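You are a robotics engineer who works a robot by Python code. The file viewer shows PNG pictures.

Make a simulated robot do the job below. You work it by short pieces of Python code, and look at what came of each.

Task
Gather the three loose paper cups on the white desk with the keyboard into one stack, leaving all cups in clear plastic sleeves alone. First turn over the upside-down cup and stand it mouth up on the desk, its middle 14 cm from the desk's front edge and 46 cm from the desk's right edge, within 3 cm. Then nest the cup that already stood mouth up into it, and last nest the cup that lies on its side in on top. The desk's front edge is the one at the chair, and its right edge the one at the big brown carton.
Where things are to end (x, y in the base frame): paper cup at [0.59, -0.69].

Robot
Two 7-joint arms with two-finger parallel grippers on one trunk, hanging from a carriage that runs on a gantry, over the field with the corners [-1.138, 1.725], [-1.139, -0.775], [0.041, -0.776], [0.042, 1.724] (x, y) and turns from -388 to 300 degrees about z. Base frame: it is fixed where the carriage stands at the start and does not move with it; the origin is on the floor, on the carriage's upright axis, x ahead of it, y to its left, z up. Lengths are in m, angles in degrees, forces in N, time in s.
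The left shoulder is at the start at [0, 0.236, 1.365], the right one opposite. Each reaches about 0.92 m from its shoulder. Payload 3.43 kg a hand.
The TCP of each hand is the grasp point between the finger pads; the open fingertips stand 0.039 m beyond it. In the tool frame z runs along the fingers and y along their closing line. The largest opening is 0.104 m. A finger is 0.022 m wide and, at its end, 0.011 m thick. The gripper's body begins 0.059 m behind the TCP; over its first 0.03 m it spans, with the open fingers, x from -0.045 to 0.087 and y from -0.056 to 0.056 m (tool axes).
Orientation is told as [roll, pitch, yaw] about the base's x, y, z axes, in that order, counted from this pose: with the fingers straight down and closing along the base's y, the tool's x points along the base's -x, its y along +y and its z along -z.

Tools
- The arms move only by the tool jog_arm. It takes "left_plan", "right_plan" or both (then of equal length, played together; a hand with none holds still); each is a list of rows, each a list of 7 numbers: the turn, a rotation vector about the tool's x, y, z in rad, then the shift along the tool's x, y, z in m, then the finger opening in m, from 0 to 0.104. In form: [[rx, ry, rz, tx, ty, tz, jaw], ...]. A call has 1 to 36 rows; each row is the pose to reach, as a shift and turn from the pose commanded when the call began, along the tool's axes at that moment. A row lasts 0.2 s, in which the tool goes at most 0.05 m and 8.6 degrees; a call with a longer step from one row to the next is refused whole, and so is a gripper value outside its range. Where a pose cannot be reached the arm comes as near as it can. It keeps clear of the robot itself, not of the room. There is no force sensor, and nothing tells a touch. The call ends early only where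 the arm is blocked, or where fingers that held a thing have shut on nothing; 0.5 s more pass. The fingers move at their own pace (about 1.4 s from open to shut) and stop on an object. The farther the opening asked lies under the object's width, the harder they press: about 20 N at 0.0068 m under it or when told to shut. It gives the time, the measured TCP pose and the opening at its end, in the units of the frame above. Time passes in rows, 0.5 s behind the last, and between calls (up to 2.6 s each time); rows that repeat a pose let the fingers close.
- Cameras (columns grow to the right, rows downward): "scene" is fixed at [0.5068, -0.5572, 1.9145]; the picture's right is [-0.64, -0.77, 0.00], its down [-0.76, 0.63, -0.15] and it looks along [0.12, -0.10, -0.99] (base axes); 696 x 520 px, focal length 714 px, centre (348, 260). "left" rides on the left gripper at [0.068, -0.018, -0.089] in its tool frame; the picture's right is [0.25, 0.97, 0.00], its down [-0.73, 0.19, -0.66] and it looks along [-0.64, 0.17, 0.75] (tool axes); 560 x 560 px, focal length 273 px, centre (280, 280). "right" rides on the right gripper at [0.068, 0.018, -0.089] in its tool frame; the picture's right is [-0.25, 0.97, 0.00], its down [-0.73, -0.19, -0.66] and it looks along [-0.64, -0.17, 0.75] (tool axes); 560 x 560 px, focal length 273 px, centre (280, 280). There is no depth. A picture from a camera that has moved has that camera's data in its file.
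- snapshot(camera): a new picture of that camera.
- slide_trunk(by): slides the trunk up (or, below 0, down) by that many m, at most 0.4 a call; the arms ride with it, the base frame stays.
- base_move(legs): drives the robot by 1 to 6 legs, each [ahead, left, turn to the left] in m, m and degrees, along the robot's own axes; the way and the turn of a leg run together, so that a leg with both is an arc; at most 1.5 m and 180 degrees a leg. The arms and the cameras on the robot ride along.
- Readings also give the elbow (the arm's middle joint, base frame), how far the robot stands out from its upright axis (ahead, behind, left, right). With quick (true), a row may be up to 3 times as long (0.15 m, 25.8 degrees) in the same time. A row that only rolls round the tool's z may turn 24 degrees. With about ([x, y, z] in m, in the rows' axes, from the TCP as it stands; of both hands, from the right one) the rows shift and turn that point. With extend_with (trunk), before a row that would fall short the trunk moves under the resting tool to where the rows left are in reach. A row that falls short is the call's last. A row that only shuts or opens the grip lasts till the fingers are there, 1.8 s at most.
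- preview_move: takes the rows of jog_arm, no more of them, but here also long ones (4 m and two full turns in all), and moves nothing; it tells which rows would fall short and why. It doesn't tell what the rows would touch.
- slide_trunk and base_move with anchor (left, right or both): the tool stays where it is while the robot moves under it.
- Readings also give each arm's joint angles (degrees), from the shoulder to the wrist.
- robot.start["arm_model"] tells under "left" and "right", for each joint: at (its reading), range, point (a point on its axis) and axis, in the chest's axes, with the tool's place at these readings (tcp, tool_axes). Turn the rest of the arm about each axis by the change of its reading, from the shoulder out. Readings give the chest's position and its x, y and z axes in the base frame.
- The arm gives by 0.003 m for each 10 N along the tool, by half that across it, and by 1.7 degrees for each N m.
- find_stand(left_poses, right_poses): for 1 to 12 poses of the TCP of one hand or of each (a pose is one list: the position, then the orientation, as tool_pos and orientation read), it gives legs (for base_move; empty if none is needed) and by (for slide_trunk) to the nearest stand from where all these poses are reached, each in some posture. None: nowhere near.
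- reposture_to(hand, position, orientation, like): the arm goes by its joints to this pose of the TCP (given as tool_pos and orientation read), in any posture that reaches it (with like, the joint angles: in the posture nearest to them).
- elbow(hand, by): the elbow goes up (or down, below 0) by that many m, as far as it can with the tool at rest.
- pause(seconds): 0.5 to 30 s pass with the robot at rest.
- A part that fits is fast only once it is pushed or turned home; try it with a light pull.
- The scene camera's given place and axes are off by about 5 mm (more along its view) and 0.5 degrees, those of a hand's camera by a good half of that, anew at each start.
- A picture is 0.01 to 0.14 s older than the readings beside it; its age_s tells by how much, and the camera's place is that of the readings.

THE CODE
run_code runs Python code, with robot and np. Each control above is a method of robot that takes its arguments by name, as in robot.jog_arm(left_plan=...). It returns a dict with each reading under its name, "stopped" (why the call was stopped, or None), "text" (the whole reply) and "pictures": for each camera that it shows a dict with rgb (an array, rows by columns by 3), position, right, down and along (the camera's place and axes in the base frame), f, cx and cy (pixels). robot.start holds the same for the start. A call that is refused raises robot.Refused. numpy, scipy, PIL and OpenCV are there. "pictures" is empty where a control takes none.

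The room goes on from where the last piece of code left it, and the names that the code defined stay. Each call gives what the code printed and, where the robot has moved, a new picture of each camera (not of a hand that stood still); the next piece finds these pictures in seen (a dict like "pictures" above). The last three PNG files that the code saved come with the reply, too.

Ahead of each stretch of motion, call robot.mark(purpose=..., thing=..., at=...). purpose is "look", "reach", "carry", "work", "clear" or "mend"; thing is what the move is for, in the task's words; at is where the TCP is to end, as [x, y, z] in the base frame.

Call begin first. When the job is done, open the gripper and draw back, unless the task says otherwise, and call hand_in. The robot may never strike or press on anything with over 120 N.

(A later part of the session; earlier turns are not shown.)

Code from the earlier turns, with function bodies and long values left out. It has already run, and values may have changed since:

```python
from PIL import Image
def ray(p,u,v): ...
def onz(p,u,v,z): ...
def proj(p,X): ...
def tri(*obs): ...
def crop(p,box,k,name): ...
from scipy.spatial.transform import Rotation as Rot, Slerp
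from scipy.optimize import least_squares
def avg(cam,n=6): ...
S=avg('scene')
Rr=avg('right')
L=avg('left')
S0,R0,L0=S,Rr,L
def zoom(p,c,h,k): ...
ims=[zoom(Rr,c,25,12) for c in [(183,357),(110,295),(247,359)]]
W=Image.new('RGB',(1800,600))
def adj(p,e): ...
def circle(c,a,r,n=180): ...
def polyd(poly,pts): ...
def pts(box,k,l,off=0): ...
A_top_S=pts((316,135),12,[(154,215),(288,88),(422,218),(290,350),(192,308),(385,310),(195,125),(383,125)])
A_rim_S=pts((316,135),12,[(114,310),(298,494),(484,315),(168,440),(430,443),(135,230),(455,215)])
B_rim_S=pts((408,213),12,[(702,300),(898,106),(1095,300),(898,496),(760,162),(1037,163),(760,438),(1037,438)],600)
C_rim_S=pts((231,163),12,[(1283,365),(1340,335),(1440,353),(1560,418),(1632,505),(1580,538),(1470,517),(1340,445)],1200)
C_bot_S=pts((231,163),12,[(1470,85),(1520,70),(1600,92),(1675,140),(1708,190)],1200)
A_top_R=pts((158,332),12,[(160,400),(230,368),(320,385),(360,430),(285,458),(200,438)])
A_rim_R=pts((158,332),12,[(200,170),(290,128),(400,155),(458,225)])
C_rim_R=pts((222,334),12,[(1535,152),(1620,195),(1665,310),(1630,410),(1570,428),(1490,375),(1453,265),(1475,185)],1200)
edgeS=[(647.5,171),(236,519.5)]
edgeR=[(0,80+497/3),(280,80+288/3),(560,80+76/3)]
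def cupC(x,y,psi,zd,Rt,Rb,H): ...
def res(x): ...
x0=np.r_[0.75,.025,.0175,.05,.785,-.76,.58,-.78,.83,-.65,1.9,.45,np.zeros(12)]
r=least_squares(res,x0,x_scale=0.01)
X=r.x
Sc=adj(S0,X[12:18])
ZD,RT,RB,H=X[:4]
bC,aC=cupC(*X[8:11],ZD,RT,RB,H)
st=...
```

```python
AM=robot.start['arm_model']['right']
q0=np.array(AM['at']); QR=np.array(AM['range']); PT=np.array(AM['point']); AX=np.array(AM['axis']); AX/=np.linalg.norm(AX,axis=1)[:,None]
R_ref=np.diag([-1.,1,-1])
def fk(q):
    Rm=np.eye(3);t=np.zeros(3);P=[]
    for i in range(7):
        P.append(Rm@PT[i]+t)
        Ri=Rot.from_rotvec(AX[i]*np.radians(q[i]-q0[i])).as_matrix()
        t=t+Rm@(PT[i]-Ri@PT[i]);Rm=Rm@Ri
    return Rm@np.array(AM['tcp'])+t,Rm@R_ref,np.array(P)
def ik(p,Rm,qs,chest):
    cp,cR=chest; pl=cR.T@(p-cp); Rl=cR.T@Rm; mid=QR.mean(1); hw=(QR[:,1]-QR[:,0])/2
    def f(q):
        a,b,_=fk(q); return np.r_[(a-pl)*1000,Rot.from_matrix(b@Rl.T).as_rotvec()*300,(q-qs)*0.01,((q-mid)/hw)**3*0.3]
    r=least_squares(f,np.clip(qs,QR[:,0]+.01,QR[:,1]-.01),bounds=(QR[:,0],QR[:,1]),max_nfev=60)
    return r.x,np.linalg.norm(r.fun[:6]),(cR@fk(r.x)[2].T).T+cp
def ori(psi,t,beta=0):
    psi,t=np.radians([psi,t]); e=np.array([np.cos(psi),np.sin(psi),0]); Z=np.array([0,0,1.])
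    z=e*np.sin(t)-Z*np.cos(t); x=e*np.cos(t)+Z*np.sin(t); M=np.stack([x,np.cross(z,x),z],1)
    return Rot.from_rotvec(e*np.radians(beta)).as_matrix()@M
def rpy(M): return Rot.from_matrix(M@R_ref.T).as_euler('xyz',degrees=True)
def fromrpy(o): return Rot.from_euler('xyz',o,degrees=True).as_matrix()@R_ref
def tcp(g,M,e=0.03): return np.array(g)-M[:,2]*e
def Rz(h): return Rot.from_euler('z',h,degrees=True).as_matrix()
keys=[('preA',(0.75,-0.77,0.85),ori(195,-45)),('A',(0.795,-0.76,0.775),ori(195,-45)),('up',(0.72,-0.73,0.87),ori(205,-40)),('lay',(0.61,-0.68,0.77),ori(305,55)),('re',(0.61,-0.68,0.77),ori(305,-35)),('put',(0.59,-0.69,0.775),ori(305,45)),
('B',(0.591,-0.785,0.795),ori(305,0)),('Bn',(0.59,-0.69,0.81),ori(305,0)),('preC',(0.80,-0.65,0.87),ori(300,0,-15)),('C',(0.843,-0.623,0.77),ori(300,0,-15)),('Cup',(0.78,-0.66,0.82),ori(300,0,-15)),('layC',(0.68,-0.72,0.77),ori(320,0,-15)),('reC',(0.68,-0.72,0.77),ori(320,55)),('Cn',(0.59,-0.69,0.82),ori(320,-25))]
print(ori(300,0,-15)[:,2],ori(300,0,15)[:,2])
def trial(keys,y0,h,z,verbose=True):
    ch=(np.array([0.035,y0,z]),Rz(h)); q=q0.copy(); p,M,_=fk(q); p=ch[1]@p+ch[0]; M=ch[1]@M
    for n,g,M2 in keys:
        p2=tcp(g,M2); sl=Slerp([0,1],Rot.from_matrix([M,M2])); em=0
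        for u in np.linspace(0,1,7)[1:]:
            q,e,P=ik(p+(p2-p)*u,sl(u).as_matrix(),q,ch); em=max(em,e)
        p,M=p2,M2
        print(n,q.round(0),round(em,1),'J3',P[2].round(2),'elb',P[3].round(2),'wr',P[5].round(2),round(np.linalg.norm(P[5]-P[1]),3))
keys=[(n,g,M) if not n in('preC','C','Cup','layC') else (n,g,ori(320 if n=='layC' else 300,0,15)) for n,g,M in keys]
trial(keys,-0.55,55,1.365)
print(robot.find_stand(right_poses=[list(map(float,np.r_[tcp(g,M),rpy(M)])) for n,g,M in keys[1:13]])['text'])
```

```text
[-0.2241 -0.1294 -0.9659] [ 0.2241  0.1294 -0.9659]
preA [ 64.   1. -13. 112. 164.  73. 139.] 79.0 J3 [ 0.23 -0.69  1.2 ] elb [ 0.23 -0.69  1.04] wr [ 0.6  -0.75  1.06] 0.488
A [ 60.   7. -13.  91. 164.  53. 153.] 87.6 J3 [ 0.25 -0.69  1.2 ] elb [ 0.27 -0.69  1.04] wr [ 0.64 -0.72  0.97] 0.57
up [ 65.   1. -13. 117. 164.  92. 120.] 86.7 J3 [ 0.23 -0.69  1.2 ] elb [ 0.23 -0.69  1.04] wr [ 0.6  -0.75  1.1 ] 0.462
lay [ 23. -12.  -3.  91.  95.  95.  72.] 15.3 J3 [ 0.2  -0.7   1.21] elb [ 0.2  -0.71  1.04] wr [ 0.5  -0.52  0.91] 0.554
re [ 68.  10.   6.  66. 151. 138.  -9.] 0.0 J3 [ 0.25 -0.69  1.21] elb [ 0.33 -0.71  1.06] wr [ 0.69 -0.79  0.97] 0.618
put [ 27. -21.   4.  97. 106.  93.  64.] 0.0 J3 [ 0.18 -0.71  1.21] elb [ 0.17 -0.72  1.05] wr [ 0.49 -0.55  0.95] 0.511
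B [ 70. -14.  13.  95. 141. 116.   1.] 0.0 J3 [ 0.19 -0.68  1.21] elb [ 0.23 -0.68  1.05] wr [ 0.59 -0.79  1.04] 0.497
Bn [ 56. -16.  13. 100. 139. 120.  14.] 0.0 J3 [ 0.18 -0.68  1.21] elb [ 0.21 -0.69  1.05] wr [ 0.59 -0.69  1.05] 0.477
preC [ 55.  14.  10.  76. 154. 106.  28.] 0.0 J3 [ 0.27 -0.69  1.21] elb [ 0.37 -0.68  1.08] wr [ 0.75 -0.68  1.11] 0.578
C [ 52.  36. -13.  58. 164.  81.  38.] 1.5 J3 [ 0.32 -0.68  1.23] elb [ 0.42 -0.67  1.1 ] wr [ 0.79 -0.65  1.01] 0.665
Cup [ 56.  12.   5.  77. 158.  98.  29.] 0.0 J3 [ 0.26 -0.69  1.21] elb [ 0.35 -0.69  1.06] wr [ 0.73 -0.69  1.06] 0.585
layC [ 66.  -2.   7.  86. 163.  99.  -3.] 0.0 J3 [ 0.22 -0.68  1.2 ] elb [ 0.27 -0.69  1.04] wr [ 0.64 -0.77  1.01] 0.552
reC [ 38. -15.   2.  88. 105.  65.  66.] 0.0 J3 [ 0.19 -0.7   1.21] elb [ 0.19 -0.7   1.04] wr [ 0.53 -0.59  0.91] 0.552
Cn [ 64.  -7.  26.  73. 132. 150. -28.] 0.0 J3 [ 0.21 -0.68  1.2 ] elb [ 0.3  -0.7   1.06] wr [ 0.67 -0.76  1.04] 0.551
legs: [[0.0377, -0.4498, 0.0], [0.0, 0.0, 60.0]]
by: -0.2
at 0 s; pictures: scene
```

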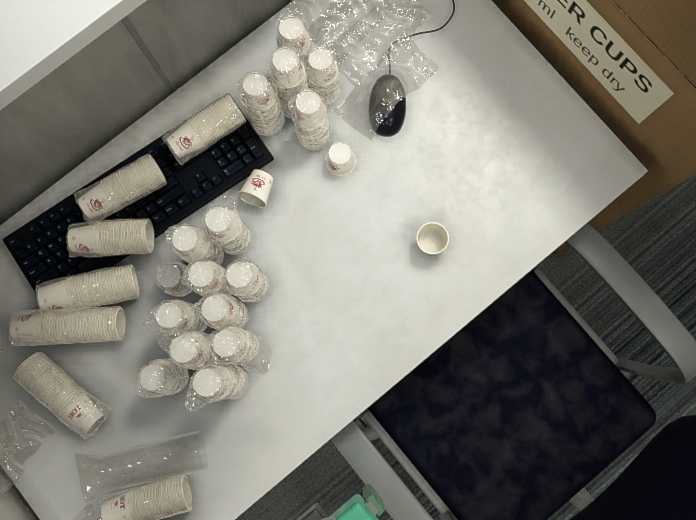

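```python
def mk(psiA,tA):
    return [('preA',(0.73,-0.745,0.85),ori(psiA,tA)),('A',(0.795,-0.76,0.775),ori(psiA,tA)),('up',(0.73,-0.735,0.84),ori(psiA+10,tA)),('lay',(0.61,-0.68,0.77),ori(305,100+tA)),('re',(0.61,-0.68,0.77),ori(305,-35)),('put',(0.59,-0.69,0.775),ori(305,45)),
('B',(0.591,-0.785,0.795),ori(305,0)),('Bn',(0.59,-0.69,0.81),ori(305,0)),('preC',(0.80,-0.65,0.87),ori(300,0,15)),('C',(0.843,-0.623,0.77),ori(300,0,15)),('Cup',(0.78,-0.66,0.82),ori(300,0,15)),('layC',(0.68,-0.72,0.77),ori(320,0,15)),('reC',(0.68,-0.72,0.77),ori(320,50)),('Cn',(0.59,-0.69,0.82),ori(320,-30))]
for a in [(-0.52,60,1.25),(-0.5,60,1.2)]:
    print(a); trial(mk(170,-45),*a)
print(onz(S,652,412,0.48),onz(S,372,410,0.48),onz(S,450,519,0.48),onz(S,535,272,0.48))
im=np.clip((S['rgb'].astype(float)/255)**0.45*300,0,255).astype(np.uint8)
Image.fromarray(im).crop((300,220,696,520)).resize((1188,900),Image.BICUBIC).save('a.png')
```

```text
(-0.52, 60, 1.25)
preA [ 74. -24.  20. 112. 162.  75. 155.] 0.0 J3 [ 0.17 -0.62  1.1 ] elb [ 0.2  -0.63  0.94] wr [ 0.56 -0.72  1.02] 0.4
A [ 73.   3. -13. 109. 164.  64. 160.] 4.5 J3 [ 0.25 -0.64  1.09] elb [ 0.26 -0.64  0.92] wr [ 0.63 -0.73  0.95] 0.498
up [ 74.  -5. -13. 129. 164.  81. 144.] 20.0 J3 [ 0.22 -0.63  1.09] elb [ 0.21 -0.63  0.92] wr [ 0.56 -0.72  1.02] 0.405
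lay [ 34. -25.   3. 113.  95. 100.  53.] 0.0 J3 [ 0.18 -0.67  1.1 ] elb [ 0.15 -0.68  0.94] wr [ 0.5  -0.52  0.91] 0.442
re [ 79. -14.  59.  45. 128. 164. -33.] 0.0 J3 [ 0.2  -0.62  1.09] elb [ 0.33 -0.67  1.01] wr [ 0.69 -0.79  0.97] 0.553
put [ 40. -43.  30. 106. 107.  98.  47.] 0.0 J3 [ 0.13 -0.68  1.13] elb [ 0.13 -0.68  0.97] wr [ 0.49 -0.55  0.95] 0.403
B [ 83. -26.  43.  91. 128. 138. -20.] 0.0 J3 [ 0.17 -0.61  1.11] elb [ 0.25 -0.64  0.96] wr [ 0.59 -0.79  1.04] 0.435
Bn [ 68. -32.  44.  97. 125. 142.  -9.] 0.0 J3 [ 0.16 -0.63  1.11] elb [ 0.23 -0.64  0.96] wr [ 0.59 -0.69  1.05] 0.405
preC [ 65.   5.  35.  73. 144. 126.  13.] 0.0 J3 [ 0.25 -0.64  1.09] elb [ 0.39 -0.65  0.99] wr [ 0.75 -0.68  1.11] 0.528
C [ 62.  16.  20.  62. 155. 104.  26.] 0.0 J3 [ 0.28 -0.64  1.09] elb [ 0.41 -0.64  0.99] wr [ 0.79 -0.65  1.01] 0.601
Cup [ 66.   3.  27.  79. 148. 120.  15.] 0.0 J3 [ 0.25 -0.64  1.09] elb [ 0.36 -0.65  0.97] wr [ 0.73 -0.69  1.06] 0.526
layC [ 78. -11.  27.  90. 152. 123. -18.] 0.0 J3 [ 0.21 -0.63  1.09] elb [ 0.28 -0.65  0.95] wr [ 0.64 -0.77  1.01] 0.486
reC [ 53. -27.  13. 108. 120.  72.  36.] 0.0 J3 [ 0.17 -0.65  1.11] elb [ 0.16 -0.65  0.94] wr [ 0.54 -0.6   0.93] 0.44
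Cn [ 76. -27.  89.  29. 119. 164. -47.] 0.0 J3 [ 0.17 -0.62  1.11] elb [ 0.32 -0.66  1.06] wr [ 0.68 -0.77  1.03] 0.512
(-0.5, 60, 1.2)
preA [ 77. -22.  24. 115. 161.  85. 149.] 0.0 J3 [ 0.18 -0.6   1.05] elb [ 0.22 -0.61  0.89] wr [ 0.56 -0.72  1.02] 0.379
A [ 76.   5. -13. 115. 164.  74. 153.] 1.6 J3 [ 0.25 -0.62  1.04] elb [ 0.27 -0.63  0.87] wr [ 0.63 -0.73  0.95] 0.474
up [ 78.  -1. -13. 133. 164.  91. 137.] 13.2 J3 [ 0.24 -0.62  1.04] elb [ 0.23 -0.62  0.87] wr [ 0.56 -0.73  1.02] 0.385
lay [ 38. -28.   5. 121.  95. 101.  44.] 0.0 J3 [ 0.17 -0.65  1.06] elb [ 0.14 -0.66  0.89] wr [ 0.5  -0.52  0.91] 0.4
re [ 81. -19.  84.  25. 127. 164. -35.] 0.0 J3 [ 0.19 -0.6   1.05] elb [ 0.34 -0.66  1.01] wr [ 0.69 -0.79  0.97] 0.536
put [ 45. -50.  39. 109. 107.  99.  40.] 0.0 J3 [ 0.12 -0.65  1.1 ] elb [ 0.13 -0.65  0.93] wr [ 0.49 -0.55  0.95] 0.363
B [ 85. -31.  58.  84. 122. 146. -29.] 0.0 J3 [ 0.16 -0.58  1.06] elb [ 0.26 -0.63  0.94] wr [ 0.59 -0.79  1.04] 0.421
Bn [ 72. -39.  62.  90. 119. 149. -18.] 0.0 J3 [ 0.14 -0.6   1.07] elb [ 0.24 -0.62  0.94] wr [ 0.59 -0.69  1.05] 0.386
preC [ 67.   3.  49.  66. 141. 133.   7.] 0.0 J3 [ 0.25 -0.62  1.04] elb [ 0.4  -0.64  0.97] wr [ 0.75 -0.68  1.11] 0.518
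C [ 64.  12.  33.  59. 152. 111.  21.] 0.0 J3 [ 0.27 -0.62  1.04] elb [ 0.41 -0.63  0.95] wr [ 0.79 -0.65  1.01] 0.583
Cup [ 69.  -1.  42.  73. 144. 127.   9.] 0.0 J3 [ 0.24 -0.62  1.04] elb [ 0.37 -0.64  0.94] wr [ 0.73 -0.69  1.06] 0.512
layC [ 81. -17.  44.  82. 147. 130. -24.] 0.0 J3 [ 0.19 -0.6   1.05] elb [ 0.29 -0.64  0.92] wr [ 0.64 -0.77  1.01] 0.469
reC [ 56. -34.  24. 110. 123.  76.  28.] 0.0 J3 [ 0.15 -0.62  1.07] elb [ 0.16 -0.62  0.9 ] wr [ 0.54 -0.6   0.93] 0.404
Cn [ 78. -25.  95.  23. 118. 164. -49.] 28.2 J3 [ 0.17 -0.6   1.05] elb [ 0.33 -0.65  1.03] wr [ 0.69 -0.77  1.01] 0.509
[ 0.061  -0.9647  0.48  ] [ 0.4152 -0.5428  0.48  ] [ 0.1617 -0.5265  0.48  ] [ 0.4149 -0.973   0.48  ]
at 0 s; pictures: a.png
```

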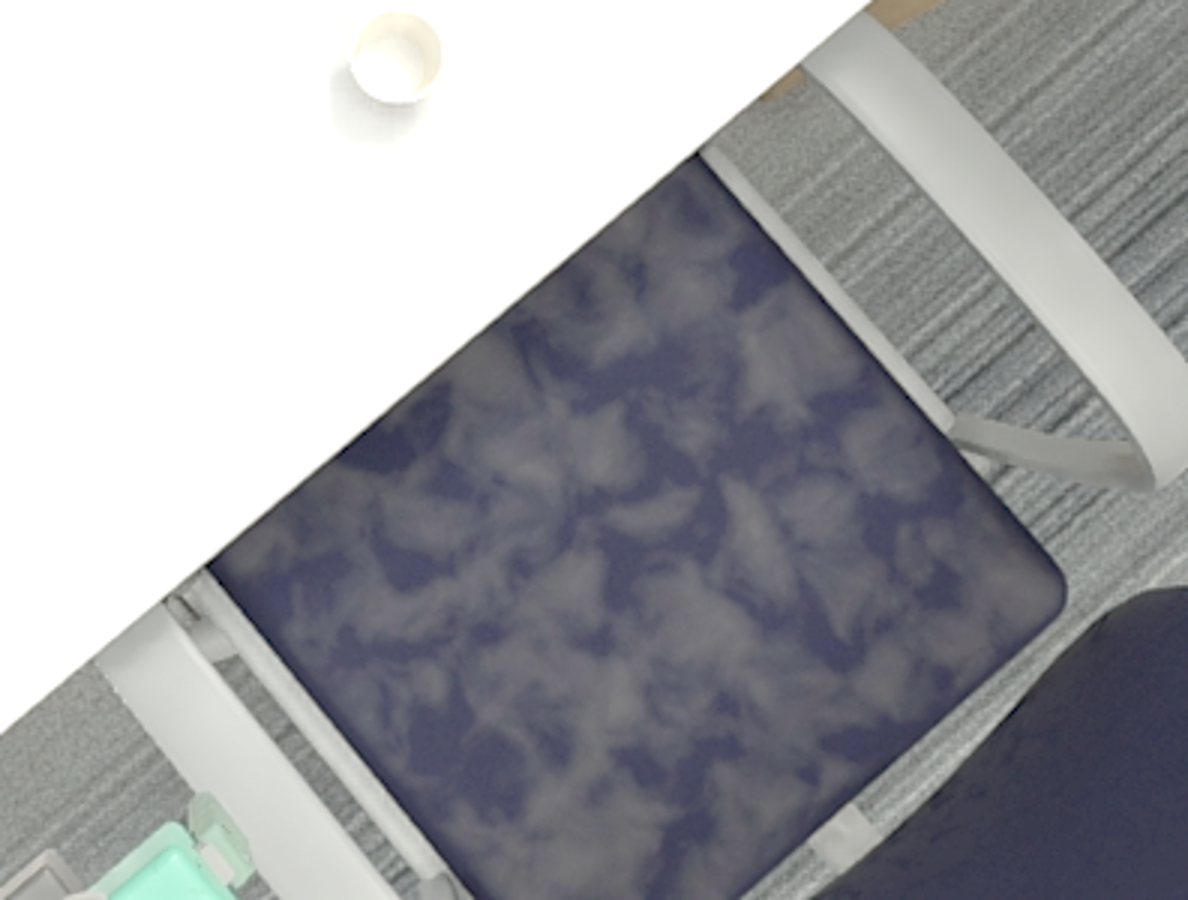

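```python
def mk(psiA,tA,ps=300):
    return [('preA',(0.74,-0.735,0.83),ori(psiA,tA)),('A',(0.795,-0.76,0.778),ori(psiA,tA)),('up',(0.75,-0.745,0.81),ori(psiA,tA)),('lay',(0.63,-0.69,0.77),ori(ps+10,100+tA)),('re',(0.63,-0.69,0.77),ori(ps+10,-38)),('put',(0.59,-0.69,0.775),ori(ps,42)),
('B',(0.591,-0.785,0.795),ori(ps,0)),('Bn',(0.59,-0.69,0.81),ori(ps,0)),('preC',(0.80,-0.65,0.87),ori(300,0,15)),('C',(0.843,-0.623,0.77),ori(300,0,15)),('Cup',(0.78,-0.66,0.82),ori(300,0,15)),('layC',(0.66,-0.70,0.77),ori(310,0,10)),('reC',(0.66,-0.70,0.77),ori(310,50)),('Cn',(0.59,-0.69,0.82),ori(310,-30))]
for a in [(-0.62,55,1.285),(-0.66,60,1.365)]:
    print(a, np.array([.035,a[0],a[2]])+Rz(a[1])@np.array(AM['tcp'])); trial(mk(163,-43),*a)
Rc=adj(R0,X[18:24])
print(tri((Sc,120+520/6,280+616/6),(Rc,80+1088/4,230+490/4)),tri((Sc,120+632/6,280+382/6),(Rc,80+940/4,230+512/4)))
```

```text
(-0.62, 55, 1.285) [ 0.5979 -0.5473  0.963 ]
preA [ 50.  -1. -13. 121. 145.  84. 172.] 47.0 J3 [ 0.23 -0.76  1.12] elb [ 0.22 -0.76  0.96] wr [ 0.59 -0.72  1.03] 0.443
A [ 55.   6. -13. 106. 154.  70. 172.] 49.6 J3 [ 0.25 -0.76  1.12] elb [ 0.26 -0.76  0.96] wr [ 0.64 -0.75  0.98] 0.514
up [ 52.  -0. -13. 118. 149.  78. 172.] 49.3 J3 [ 0.23 -0.76  1.12] elb [ 0.23 -0.76  0.96] wr [ 0.6  -0.74  1.01] 0.461
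lay [ 16. -12.   2.  97.  89. 107.  58.] 0.0 J3 [ 0.2  -0.78  1.13] elb [ 0.21 -0.77  0.96] wr [ 0.5  -0.53  0.9 ] 0.518
re [ 61.   8.  17.  66. 138. 160. -19.] 0.0 J3 [ 0.25 -0.76  1.12] elb [ 0.35 -0.77  0.99] wr [ 0.73 -0.81  0.96] 0.596
put [ 19. -19.  13. 100.  97. 120.  51.] 0.0 J3 [ 0.19 -0.79  1.13] elb [ 0.2  -0.77  0.97] wr [ 0.51 -0.55  0.96] 0.478
B [ 60. -19.  22. 103. 130. 134.   5.] 0.0 J3 [ 0.17 -0.75  1.13] elb [ 0.22 -0.75  0.97] wr [ 0.59 -0.79  1.04] 0.439
Bn [ 45. -19.  24. 103. 127. 138.  18.] 0.0 J3 [ 0.18 -0.76  1.13] elb [ 0.23 -0.76  0.97] wr [ 0.59 -0.69  1.05] 0.434
preC [ 47.  14.  18.  78. 145. 119.  29.] 0.0 J3 [ 0.27 -0.75  1.13] elb [ 0.38 -0.73  1.01] wr [ 0.75 -0.68  1.11] 0.552
C [ 45.  26.   6.  60. 157.  94.  41.] 0.0 J3 [ 0.3  -0.74  1.14] elb [ 0.42 -0.72  1.02] wr [ 0.79 -0.65  1.01] 0.634
Cup [ 48.  10.  15.  81. 150. 111.  32.] 0.0 J3 [ 0.25 -0.75  1.13] elb [ 0.35 -0.74  0.99] wr [ 0.73 -0.69  1.06] 0.551
layC [ 51. -10.  15.  97. 148. 115.  17.] 0.0 J3 [ 0.2  -0.76  1.13] elb [ 0.25 -0.75  0.97] wr [ 0.63 -0.73  1.01] 0.485
reC [ 22. -13.   9.  94.  99. 102.  53.] 0.0 J3 [ 0.2  -0.77  1.13] elb [ 0.22 -0.76  0.96] wr [ 0.54 -0.56  0.93] 0.514
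Cn [ 59. -19.  50.  68. 130. 164. -20.] 0.0 J3 [ 0.18 -0.75  1.13] elb [ 0.29 -0.76  1.01] wr [ 0.67 -0.78  1.03] 0.509
(-0.66, 60, 1.365) [ 0.5894 -0.5385  1.043 ]
preA [ 57.  -4. -13. 113. 157.  69. 172.] 77.5 J3 [ 0.23 -0.78  1.2 ] elb [ 0.22 -0.78  1.04] wr [ 0.59 -0.76  1.04] 0.483
A [ 61.   5. -13.  95. 164.  56. 172.] 76.8 J3 [ 0.25 -0.78  1.2 ] elb [ 0.27 -0.78  1.04] wr [ 0.64 -0.78  0.98] 0.557
up [ 59.  -3. -13. 108. 160.  63. 172.] 76.0 J3 [ 0.23 -0.78  1.2 ] elb [ 0.22 -0.78  1.04] wr [ 0.6  -0.77  1.01] 0.504
lay [ 17.  -6.  -0.  81.  91. 102.  73.] 14.0 J3 [ 0.23 -0.79  1.2 ] elb [ 0.24 -0.78  1.04] wr [ 0.5  -0.53  0.9 ] 0.583
re [ 63.  13.   6.  61. 158. 134.  -2.] 0.0 J3 [ 0.28 -0.78  1.21] elb [ 0.36 -0.78  1.07] wr [ 0.73 -0.81  0.96] 0.633
put [ 20. -13.   7.  88. 103. 112.  66.] 0.0 J3 [ 0.21 -0.8   1.21] elb [ 0.23 -0.79  1.04] wr [ 0.51 -0.55  0.96] 0.54
B [ 61. -18.  13.  99. 141. 116.  20.] 0.0 J3 [ 0.19 -0.78  1.21] elb [ 0.21 -0.78  1.05] wr [ 0.59 -0.79  1.04] 0.479
Bn [ 46. -16.  13. 100. 139. 120.  33.] 0.0 J3 [ 0.2  -0.79  1.21] elb [ 0.22 -0.78  1.05] wr [ 0.59 -0.69  1.05] 0.477
preC [ 49.  14.  10.  77. 152. 104.  38.] 0.0 J3 [ 0.28 -0.77  1.21] elb [ 0.37 -0.75  1.07] wr [ 0.75 -0.68  1.11] 0.576
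C [ 47.  30.   1.  49. 163.  78.  49.] 0.0 J3 [ 0.32 -0.76  1.23] elb [ 0.43 -0.73  1.11] wr [ 0.79 -0.65  1.01] 0.667
Cup [ 50.   9.  11.  74. 156.  96.  41.] 0.0 J3 [ 0.26 -0.77  1.21] elb [ 0.35 -0.76  1.07] wr [ 0.73 -0.69  1.06] 0.582
layC [ 53. -10.  11.  89. 155.  99.  27.] 0.0 J3 [ 0.21 -0.78  1.21] elb [ 0.25 -0.78  1.04] wr [ 0.63 -0.73  1.01] 0.528
reC [ 24.  -8.   6.  79. 100.  95.  68.] 0.0 J3 [ 0.22 -0.79  1.2 ] elb [ 0.25 -0.77  1.04] wr [ 0.54 -0.56  0.93] 0.575
Cn [ 61.  -7.  20.  80. 147. 144.  -3.] 0.0 J3 [ 0.22 -0.78  1.2 ] elb [ 0.29 -0.78  1.05] wr [ 0.67 -0.78  1.03] 0.543
(array([ 0.6263, -0.3881,  0.9283]), [0.0003, 0.0003]) (array([ 0.6542, -0.4387,  0.9109]), [0.0004, 0.0004])
at 0 s; pictures: none, as the robot has not moved
```

```python
def mk2(tA=54,ps=290):
    Lp=(0.685,-0.75,0.77)
    return [('preA',(0.72,-0.735,0.84),ori(343,tA-8)),('A',(0.795,-0.76,0.778),ori(343,tA)),('up',(0.75,-0.745,0.80),ori(335,tA-10)),('lay',Lp,ori(ps,tA-100)),('re',Lp,ori(ps,48)),('put',(0.59,-0.69,0.775),ori(ps,-32)),
('B',(0.591,-0.785,0.795),ori(ps,0)),('Bn',(0.59,-0.69,0.81),ori(ps,0)),('preC',(0.80,-0.65,0.87),ori(300,0,15)),('C',(0.843,-0.623,0.77),ori(300,0,15)),('Cup',(0.78,-0.66,0.82),ori(300,0,15)),('layC',(0.67,-0.74,0.77),ori(295,0,10)),('reC',(0.67,-0.74,0.77),ori(295,50)),('Cn0',(0.59,-0.69,0.86),ori(290,-30)),('Cn',(0.59,-0.69,0.81),ori(290,-30))]
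for a in [(-0.62,55,1.285),(-0.62,55,1.32)]:
    print(a); trial(mk2(),*a)
print('mouse',onz(Sc,388,105,0.77),onz(Sc,388,137,0.76))
```

```text
(-0.62, 55, 1.285)
preA [ 43. -38.  43.  92. 137.  68.  17.] 0.0 J3 [ 0.13 -0.78  1.16] elb [ 0.18 -0.77  1.  ] wr [ 0.55 -0.68  1.01] 0.431
A [ 47. -20.  30.  77. 136.  47.  29.] 0.0 J3 [ 0.17 -0.76  1.13] elb [ 0.24 -0.75  0.98] wr [ 0.61 -0.7   0.92] 0.527
up [ 42. -24.  34.  84. 131.  71.  25.] 0.0 J3 [ 0.16 -0.77  1.14] elb [ 0.23 -0.76  0.98] wr [ 0.6  -0.67  0.98] 0.487
lay [ 72.  14.  26.  41. 163. 141.   2.] 0.0 J3 [ 0.27 -0.77  1.13] elb [ 0.39 -0.81  1.03] wr [ 0.75 -0.92  0.94] 0.642
re [ 31. -10.  29.  70.  96. 112.  58.] 0.0 J3 [ 0.2  -0.77  1.13] elb [ 0.28 -0.73  0.98] wr [ 0.62 -0.58  0.93] 0.557
put [ 63. -18.  34.  79. 156. 140.  15.] 0.0 J3 [ 0.18 -0.75  1.13] elb [ 0.26 -0.76  0.99] wr [ 0.63 -0.81  0.98] 0.51
B [ 60. -28.  37.  94. 133. 130.  18.] 0.0 J3 [ 0.15 -0.75  1.14] elb [ 0.22 -0.75  0.99] wr [ 0.59 -0.79  1.04] 0.439
Bn [ 45. -26.  36.  96. 130. 134.  30.] 0.0 J3 [ 0.16 -0.77  1.14] elb [ 0.22 -0.76  0.99] wr [ 0.59 -0.69  1.05] 0.434
preC [ 47.   9.  29.  71. 147. 117.  30.] 0.0 J3 [ 0.25 -0.75  1.13] elb [ 0.38 -0.73  1.02] wr [ 0.75 -0.68  1.11] 0.552
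C [ 45.  24.  13.  56. 157.  93.  42.] 0.0 J3 [ 0.29 -0.74  1.14] elb [ 0.42 -0.72  1.03] wr [ 0.79 -0.65  1.01] 0.634
Cup [ 48.   7.  21.  77. 150. 110.  32.] 0.0 J3 [ 0.25 -0.75  1.12] elb [ 0.35 -0.74  1.  ] wr [ 0.73 -0.69  1.06] 0.551
layC [ 55. -12.  20.  93. 147. 113.  28.] 0.0 J3 [ 0.19 -0.76  1.13] elb [ 0.26 -0.76  0.97] wr [ 0.63 -0.76  1.01] 0.488
reC [ 28.  -9.  15.  83.  94. 111.  56.] 0.0 J3 [ 0.21 -0.77  1.13] elb [ 0.26 -0.74  0.97] wr [ 0.59 -0.57  0.93] 0.542
Cn0 [ 62. -22.  44.  85. 137. 163.   2.] 0.0 J3 [ 0.17 -0.75  1.14] elb [ 0.26 -0.76  1.  ] wr [ 0.63 -0.8   1.07] 0.459
Cn [ 62. -20.  39.  82. 149. 147.  12.] 0.0 J3 [ 0.17 -0.75  1.13] elb [ 0.26 -0.76  0.99] wr [ 0.63 -0.8   1.02] 0.484
(-0.62, 55, 1.32)
preA [ 43. -36.  40.  89. 137.  63.  21.] 0.0 J3 [ 0.14 -0.78  1.19] elb [ 0.18 -0.77  1.03] wr [ 0.55 -0.68  1.01] 0.454
A [ 47. -18.  27.  72. 134.  42.  35.] 0.0 J3 [ 0.18 -0.76  1.17] elb [ 0.24 -0.75  1.01] wr [ 0.61 -0.7   0.92] 0.551
up [ 42. -23.  33.  80. 131.  66.  29.] 0.0 J3 [ 0.17 -0.77  1.17] elb [ 0.23 -0.76  1.02] wr [ 0.6  -0.67  0.98] 0.51
lay [ 72.  33. -13.  60. 164. 138.   3.] 2.4 J3 [ 0.31 -0.78  1.18] elb [ 0.4  -0.81  1.04] wr [ 0.74 -0.92  0.94] 0.66
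re [ 31.   4.   1.  81.  97. 110.  61.] 0.0 J3 [ 0.24 -0.75  1.16] elb [ 0.28 -0.73  1.  ] wr [ 0.62 -0.58  0.93] 0.58
put [ 63.  -5.   8.  90. 158. 136.  16.] 0.0 J3 [ 0.21 -0.75  1.16] elb [ 0.26 -0.76  1.  ] wr [ 0.63 -0.81  0.98] 0.531
B [ 60. -15.  13. 104. 135. 127.  20.] 0.0 J3 [ 0.19 -0.75  1.16] elb [ 0.22 -0.75  1.  ] wr [ 0.59 -0.79  1.04] 0.459
Bn [ 45. -15.  15. 104. 133. 130.  33.] 0.0 J3 [ 0.19 -0.76  1.16] elb [ 0.22 -0.76  1.  ] wr [ 0.59 -0.69  1.05] 0.453
preC [ 47.  16.  11.  79. 149. 113.  32.] 0.0 J3 [ 0.27 -0.75  1.16] elb [ 0.38 -0.73  1.04] wr [ 0.75 -0.68  1.11] 0.564
C [ 45.  29.   3.  56. 160.  87.  44.] 0.0 J3 [ 0.31 -0.74  1.18] elb [ 0.42 -0.72  1.06] wr [ 0.79 -0.65  1.01] 0.65
Cup [ 48.  10.  12.  78. 153. 105.  35.] 0.0 J3 [ 0.26 -0.75  1.16] elb [ 0.35 -0.74  1.03] wr [ 0.73 -0.69  1.06] 0.566
layC [ 55.  -8.  12.  94. 150. 107.  31.] 0.0 J3 [ 0.21 -0.76  1.16] elb [ 0.25 -0.76  1.  ] wr [ 0.63 -0.76  1.01] 0.508
reC [ 28.  -4.   8.  81.  96. 107.  61.] 0.0 J3 [ 0.22 -0.76  1.16] elb [ 0.26 -0.74  1.  ] wr [ 0.59 -0.57  0.93] 0.566
Cn0 [ 62. -15.  28.  91. 143. 156.   6.] 0.0 J3 [ 0.19 -0.75  1.16] elb [ 0.26 -0.76  1.01] wr [ 0.63 -0.8   1.07] 0.476
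Cn [ 62. -13.  22.  88. 153. 142.  14.] 0.0 J3 [ 0.19 -0.75  1.16] elb [ 0.26 -0.76  1.01] wr [ 0.63 -0.8   1.02] 0.504
mouse [ 0.8144 -0.8803  0.77  ] [ 0.7738 -0.8468  0.76  ]
at 0 s; pictures: none, as the robot has not moved
```

```python
th=np.radians(55); D=np.array([0.030,-0.618,0]); v=Rz(-27.5)@D*(th/2)/np.sin(th/2); print(v)
robot.mark(purpose="reach",thing="upside-down paper cup",at=[0.594,-0.547,0.963])
r=robot.base_move(legs=[[float(v[0]),float(v[1]),55.0]]); print(r['text'])
b=r['robot x, y, heading']
if r['stopped'] is None and abs(b[0]-0.03)<0.03 and abs(b[1]+0.62)<0.03:
    R1=avg('right',3); S1=avg('scene',3); st1=r
    r=robot.slide_trunk(by=-0.08); print(r['text'])
last=r
```

```text
[-0.269  -0.5842  0.    ]
clock: 3.8
left_tool_pos: [0.2298, -0.3607, 1.1054]
left_orientation: [-0.1, 0.0, 54.6]
left_width: 0.1044
left_joint angles: [-37.5, -34.3, 91.5, 60.8, 105.8, 163.9, 143.3]
left_elbow: [-0.1056, -0.4605, 1.1769]
right_tool_pos: [0.5887, -0.5514, 1.0436]
right_orientation: [0.0, -0.1, 54.4]
right_width: 0.104
right_joint angles: [25.6, -21.0, 60.7, 78.4, 105.8, 163.9, 80.2]
right_elbow: [0.2813, -0.7195, 1.1135]
trunk travel left (down, up): [-0.379, 0.261]
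robot x, y, heading: [0.0241, -0.6178, 54.8]
stands out: [0.437, 0.162, 0.377, 0.486]
chest position: [0.0254, -0.6203, 1.3643]
chest axes: [[0.5803, 0.8144, -0.0001], [-0.8144, 0.5803, -0.0001], [-0.0001, 0.0001, 1.0]]
cut short: leg 1
clock: 5.4
left_tool_pos: [0.2301, -0.3604, 1.0253]
left_orientation: [0.0, 0.0, 54.7]
left_width: 0.1044
left_joint angles: [-37.5, -33.8, 90.1, 61.8, 105.3, 164.4, 142.8]
left_elbow: [-0.1032, -0.4655, 1.0942]
right_tool_pos: [0.5892, -0.5525, 0.9632]
right_orientation: [0.0, -0.1, 54.4]
right_width: 0.104
right_joint angles: [25.6, -20.0, 58.4, 79.9, 105.0, 164.8, 79.4]
right_elbow: [0.2788, -0.7206, 1.0304]
trunk travel left (down, up): [-0.299, 0.341]
robot x, y, heading: [0.0242, -0.6182, 54.8]
stands out: [0.437, 0.16, 0.376, 0.485]
chest position: [0.0253, -0.6191, 1.2876]
chest axes: [[0.5801, 0.8146, 0.0], [-0.8146, 0.5801, 0.0], [0.0, 0.0, 1.0]]
at 5 s; pictures: scene, right, left
```

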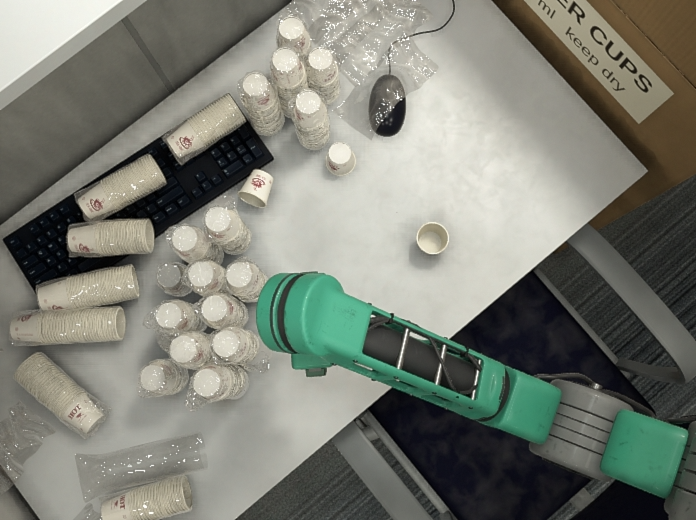

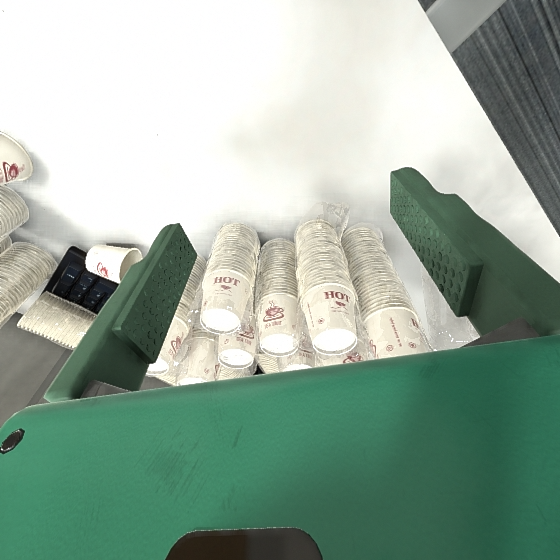

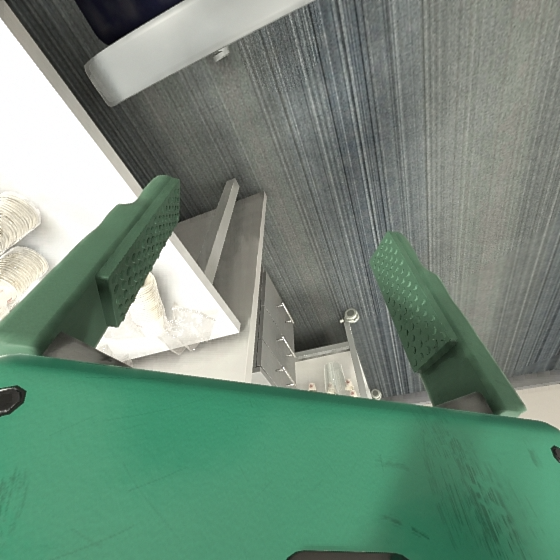

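```python
from PIL import ImageDraw
R2=avg('right',4)
def pose(r): return np.array(r['right_tool_pos']),fromrpy(r['right_orientation'])
def chest(r): return np.array(r['chest position']),np.array(r['chest axes']).T
p,M=pose(last)
camT={k:M.T@R2[k] for k in('right','down','along')}; camT['position']=M.T@(R2['position']-p); camT.update(f=R2['f'],cx=280.,cy=280.); print(camT)
def overlay(pic,cam,polys,box,k,name,cols=('red','blue','magenta','orange','cyan','lime')):
    im=Image.fromarray(pic['rgb']).crop(box); im=im.resize((im.width*k,im.height*k),Image.BICUBIC); d=ImageDraw.Draw(im)
    for i,P in enumerate(polys):
        uv=(proj(cam,P)-box[:2])*k; d.line([tuple(x) for x in uv],fill=cols[i%len(cols)],width=1)
    if name: im.save(name)
    return im
pad=lambda y:np.array([[.011,y,-.039],[.011,y,.039],[-.011,y,.039],[-.011,y,-.039]])
overlay(R2,camT,[pad(.052),pad(-.052)],(80,150,500,380),4,'a.png')
from scipy.interpolate import PchipInterpolator
from scipy.spatial.transform import RotationSpline
CMD=[p,M,0.104]
E=0.03
def path(keys,vp=0.035,vr=7.5,hold=0,start=None):
    """keys: (grip point, R, jaw[, speed factor]); smooth path through them"""
    p0,M0,j0=start or CMD
    G=[p0+M0[:,2]*E]+[np.array(k[0],float) for k in keys]; Ms=[M0]+[k[1] for k in keys]; J=[j0]+[k[2] for k in keys]
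    T=[0]
    for i,k in enumerate(keys):
        f=k[3] if len(k)>3 else 1
        dp=max(np.linalg.norm(G[i+1]-G[i]),np.linalg.norm(tcp(G[i+1],Ms[i+1])-tcp(G[i],Ms[i]))); da=np.degrees(Rot.from_matrix(Ms[i+1]@Ms[i].T).magnitude())
        T.append(T[-1]+max(dp/vp,da/vr,0.5)/f)
    T=np.array(T); n=int(np.ceil(T[-1]+1))
    w=np.ones(n); 
    if n>2: w[0]=w[-1]=0.5
    ts=np.minimum(np.cumsum(w)/w.sum()*T[-1],T[-1])
    gi=PchipInterpolator(T,np.array(G)); sl=Slerp(T,Rot.from_matrix(Ms))
    out=[]
    for t in ts:
        Mt=sl(t).as_matrix(); out.append((tcp(gi(t),Mt),Mt,float(np.interp(t,T,J))))
    return out+[out[-1]]*hold
def rows(pl):
    p0,M0,_=CMD
    return [[float(x) for x in np.r_[Rot.from_matrix(M0.T@M).as_rotvec(),M0.T@(p-p0),j]] for p,M,j in pl]
STK={'s1':(0.803,-0.540,0.915),'s2':(0.812,-0.4855,0.91),'s3':(0.721,-0.513,0.915),'s4':(0.755,-0.4725,0.915),'s6':(0.701,-0.458,0.925),'s8':(0.654,-0.439,0.915),'s9':(0.68,-0.393,0.95),'s10':(0.626,-0.388,0.935),'t1':(0.858,-0.754,0.912),'t2':(0.926,-0.710,0.93),'t3':(0.918,-0.762,0.945),'t4':(0.903,-0.813,0.90)}
def boxpts(x,y,z,n=6): return np.array(np.meshgrid(np.linspace(*x,n),np.linspace(*y,n),np.linspace(*z,n))).reshape(3,-1).T
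def handpts(j):
    h=j/2
    return {'tip':np.r_[boxpts((-.011,.011),(h,h+.011),(.015,.039),3),boxpts((-.011,.011),(-h,-h-.011),(.015,.039),3)],
    'fing':np.r_[boxpts((-.013,.013),(h,h+.02),(-.059,.015),5),boxpts((-.013,.013),(-h,-h-.02),(-.059,.015),5)],
    'body':boxpts((-.045,.045),(-.056,.056),(-.26,-.059),9),'cam':boxpts((.04,.092),(-.01,.046),(-.12,-.065))}
def check(pl,extra={},doik=True):
    ob=dict(STK,**extra); best={}; low=(9,)
    q=np.array(last['right_joint angles']); ch=chest(last); em=0; qs=[]; ex=9
    for i,(p,M,j) in enumerate(pl):
        for nm,P in handpts(j).items():
            W=P@M.T+p
            if W[:,2].min()<low[0]: low=(round(W[:,2].min(),4),nm,i)
            for k,(x,y,zt) in ob.items():
                dr=np.hypot(W[:,0]-x,W[:,1]-y)-0.029; dz=W[:,2]-zt
                d=np.where((dr>0)&(dz>0),np.hypot(dr,dz),np.maximum(dr,dz)).min()
                if k not in best or d<best[k][0]: best[k]=(round(float(d),3),nm,i)
        if doik:
            q,e,P=ik(p,M,q,ch); em=max(em,e); qs.append(q); ex=min(ex,P[3][0])
    print(len(pl),'rows; lowest',low,{k:v for k,v in best.items() if v[0]<0.06})
    if doik: print('ik err',round(em,1),'min',np.min(qs,0).round(),'max',np.max(qs,0).round(),'elbow x',round(ex,3))
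def go(pl):
    global last,CMD
    r=robot.jog_arm(right_plan=rows(pl)); last=r
    print({k:r[k] for k in r if k.startswith('right') or k in('stopped','clock','chest position')})
    ex=[l for l in r['text'].split('\n') if not l.startswith(('left_','right_','clock','trunk','robot x','stands','chest'))]
    if ex: print(ex)
    pm,Mm=pose(r); pe,Me,je=pl[-1]
    err=np.linalg.norm(pm-pe); ea=np.degrees(Rot.from_matrix(Mm@Me.T).magnitude()); print('err',pm-pe,round(ea,2))
    CMD=[pe,Me,je] if (r['stopped'] is None and err<0.004 and ea<1.5) else [pm,Mm,je]
    return r
MA=ori(345,54); gA=np.array([0.7947,-0.7604,0.778]); BOB={'B':(0.591,-0.785,0.796)}
pl=path([((0.62,-0.64,0.90),ori(275,8),0.09),(gA-MA[:,2]*0.075,MA,0.07)],vr=8.2)
check(pl,BOB); print(robot.preview_move(right_plan=rows(pl))['text'])
```

```text
{'right': array([-0.2513,  0.9679,  0.0007]), 'down': array([-0.7306, -0.1894, -0.656 ]), 'along': array([-0.6348, -0.1655,  0.7548]), 'position': array([ 0.0684,  0.0186, -0.089 ]), 'f': 273.4, 'cx': 280.0, 'cy': 280.0}
17 rows; lowest (np.float64(0.8079), 'tip', 16) {'B': (0.043, 'body', 16)}
ik err 0.0 min [ 27. -36.  37.  68. 108.  52.  25.] max [ 44. -22.  71.  89. 136. 161.  78.] elbow x 0.174
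every row is in reach
at 5 s; pictures: scene, a.png
```

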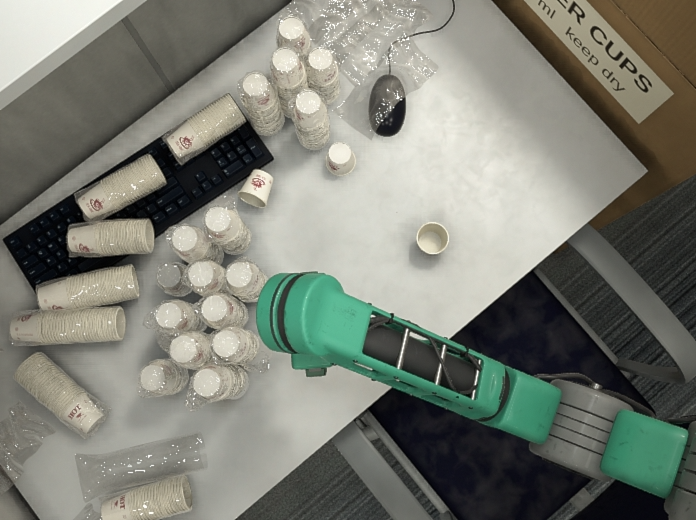

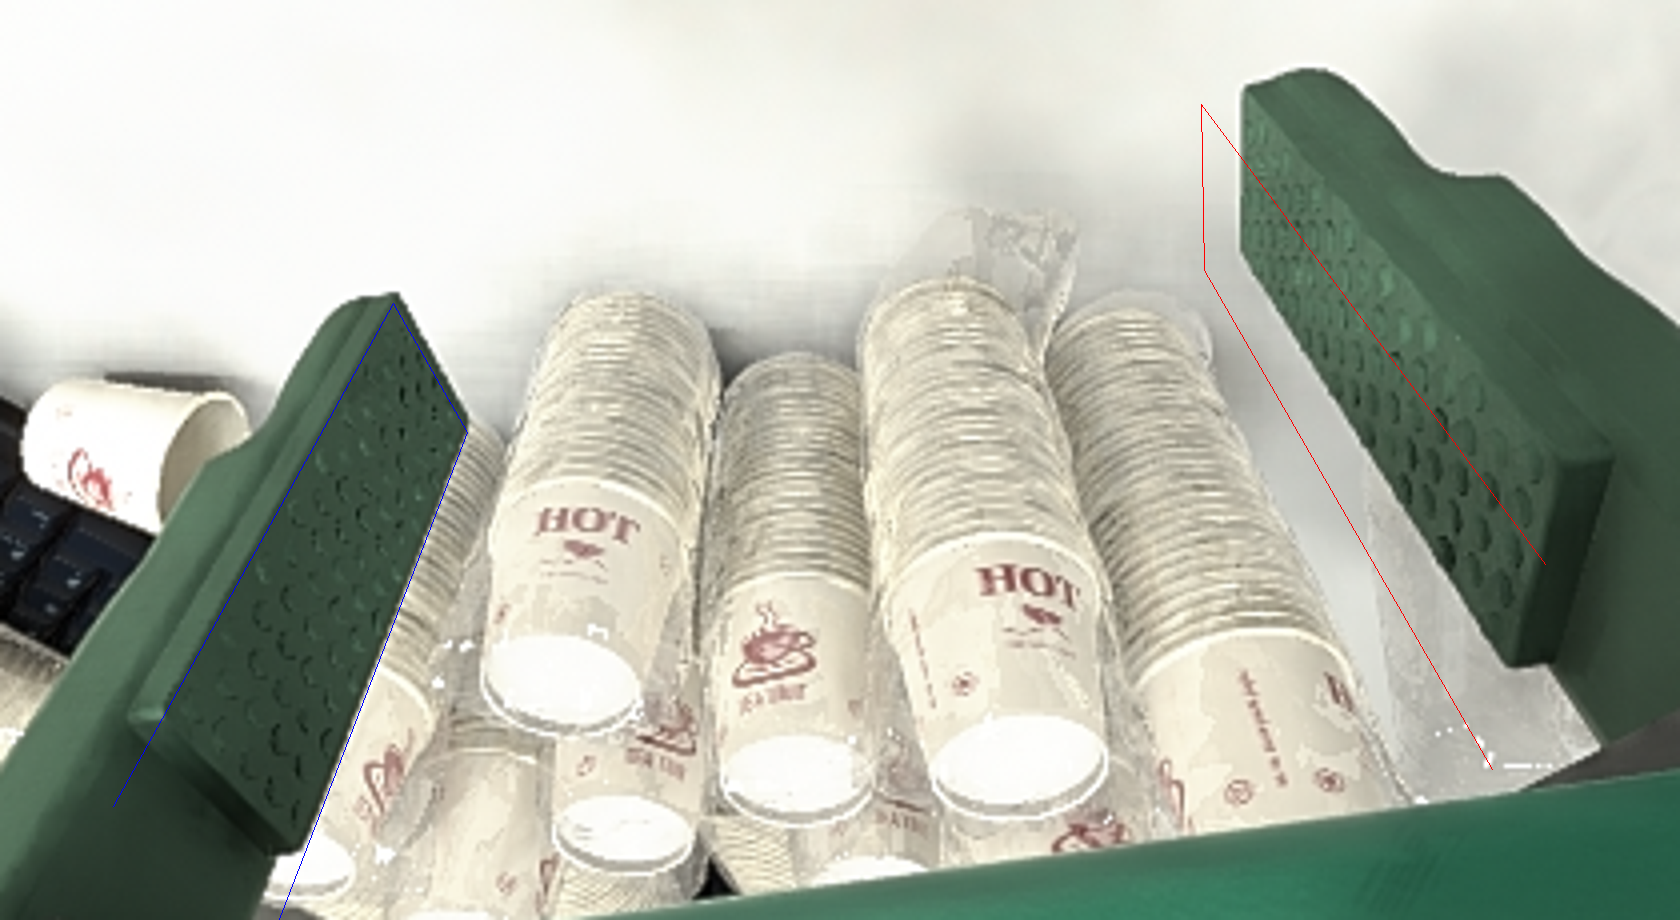

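```python
st2=last
robot.mark(purpose="reach",thing="upside-down paper cup",at=[float(x) for x in tcp(gA,MA)])
r=go(pl); R3=avg('right',4); st3=last
def cupm(b,a): a=np.array(a,float);b=np.array(b,float); return [circle(b,a,RB),circle(b+a*(H-.001),a,RT)]
overlay(R3,R3,cupm([.7947,-.7604,ZD+H],[0,0,-1])+cupm(bC,aC),(0,0,560,420),3,'a.png');
```

```text
{'stopped': None, 'clock': 9.3, 'right_tool_pos': [0.713, -0.738, 0.8389], 'right_orientation': [-0.1, 54.2, 165.0], 'right_width': 0.0699, 'right_joint angles': [43.4, -33.9, 37.0, 88.2, 135.7, 51.7, 25.5], 'right_elbow': [0.175, -0.767, 0.9951], "right joints allow a turn about the tool's z of": [150.0, -210.0], 'chest position': [0.0253, -0.6191, 1.2876]}
["right joints allow a turn about the tool's z of: [150.0, -210.0]"]
err [ 0.0004  0.0004 -0.0008] 0.22
at 9 s; pictures: scene, right, a.png
```

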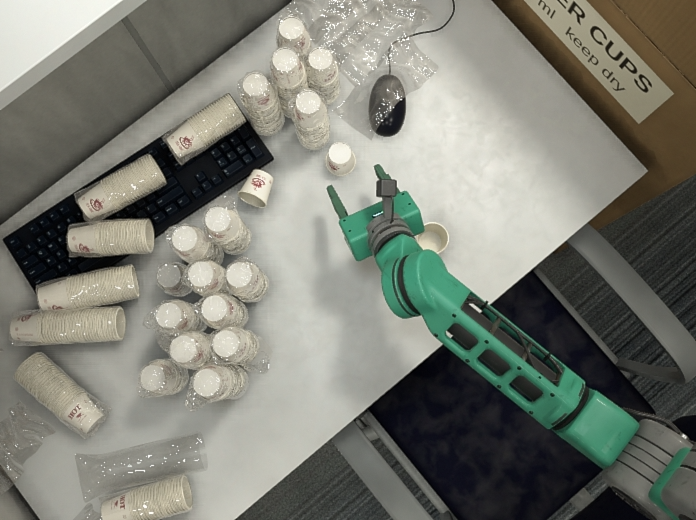

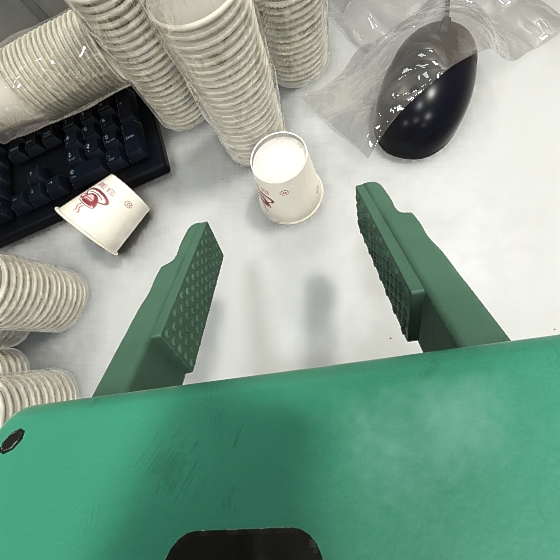

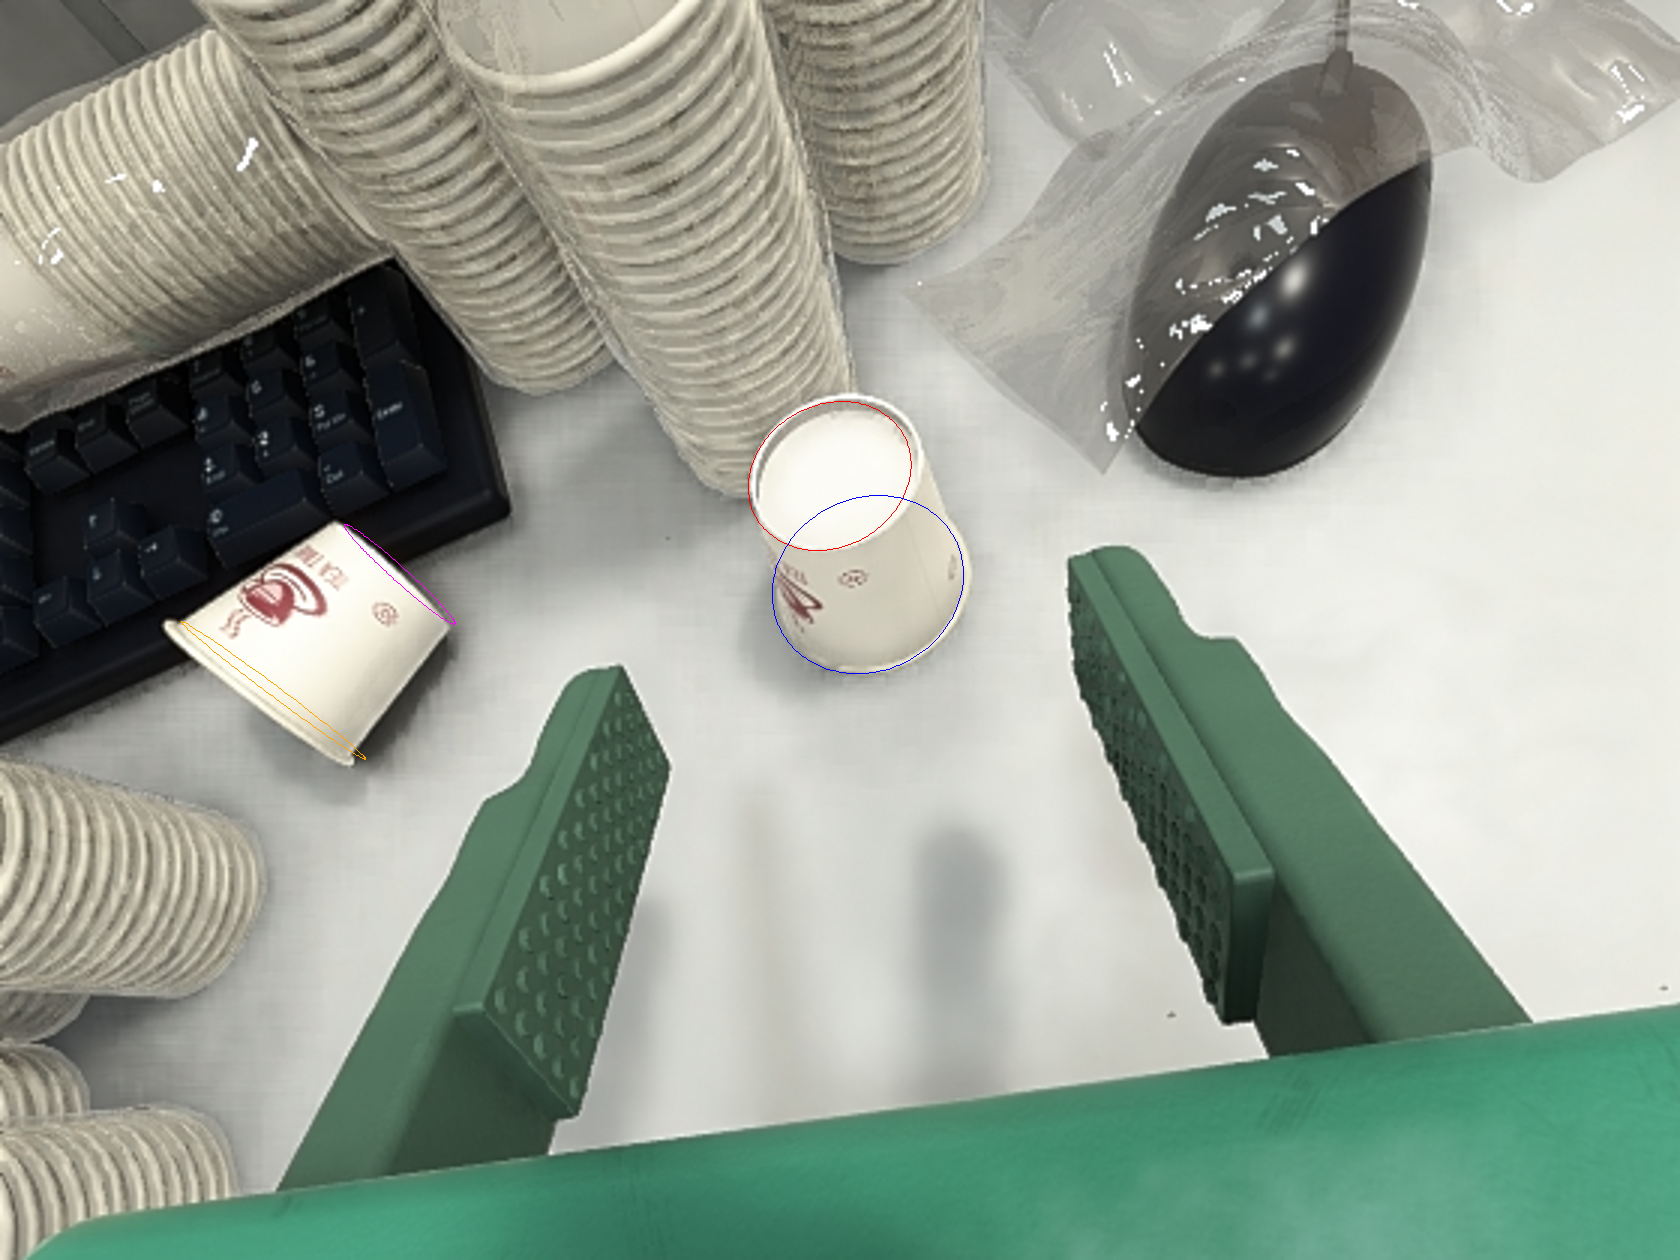

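```python
S3=avg('scene',5); p,M=pose(st3)
def wire(x,y,z):
    P=np.array([[x[0],y[0],z[0]],[x[1],y[0],z[0]],[x[1],y[1],z[0]],[x[0],y[1],z[0]],[x[0],y[0],z[0]]]); Q=P.copy(); Q[:,2]=z[1]; return [P,Q]
im1=overlay(S3,Sc,[w@M.T+p for w in [pad(.035),pad(-.035)]+wire((-.045,.045),(-.056,.056),(-.059,-.089))],(310,135,450,325),6,None)
im2=overlay(S3,Sc,[],(310,135,450,325),6,None)
W=Image.new('RGB',(1680,1140)); W.paste(im2,(0,0)); W.paste(im1,(840,0)); W.save('a.png')
W=Image.new('RGB',(1760,880)); W.paste(overlay(R3,R3,[],(230,120,340,230),8,None),(0,0)); W.paste(overlay(R3,R3,[],(48,160,158,270),8,None),(880,0)); W.save('b.png')
W=Image.new('RGB',(1680,1000)); W.paste(overlay(R1,R1,[],(0,60,210,310),4,None),(0,0)); W.paste(overlay(R2,R2,[],(0,60,210,310),4,None),(840,0)); W.save('c.png')
```

```text
at 9 s; pictures: a.png, b.png, c.png
```

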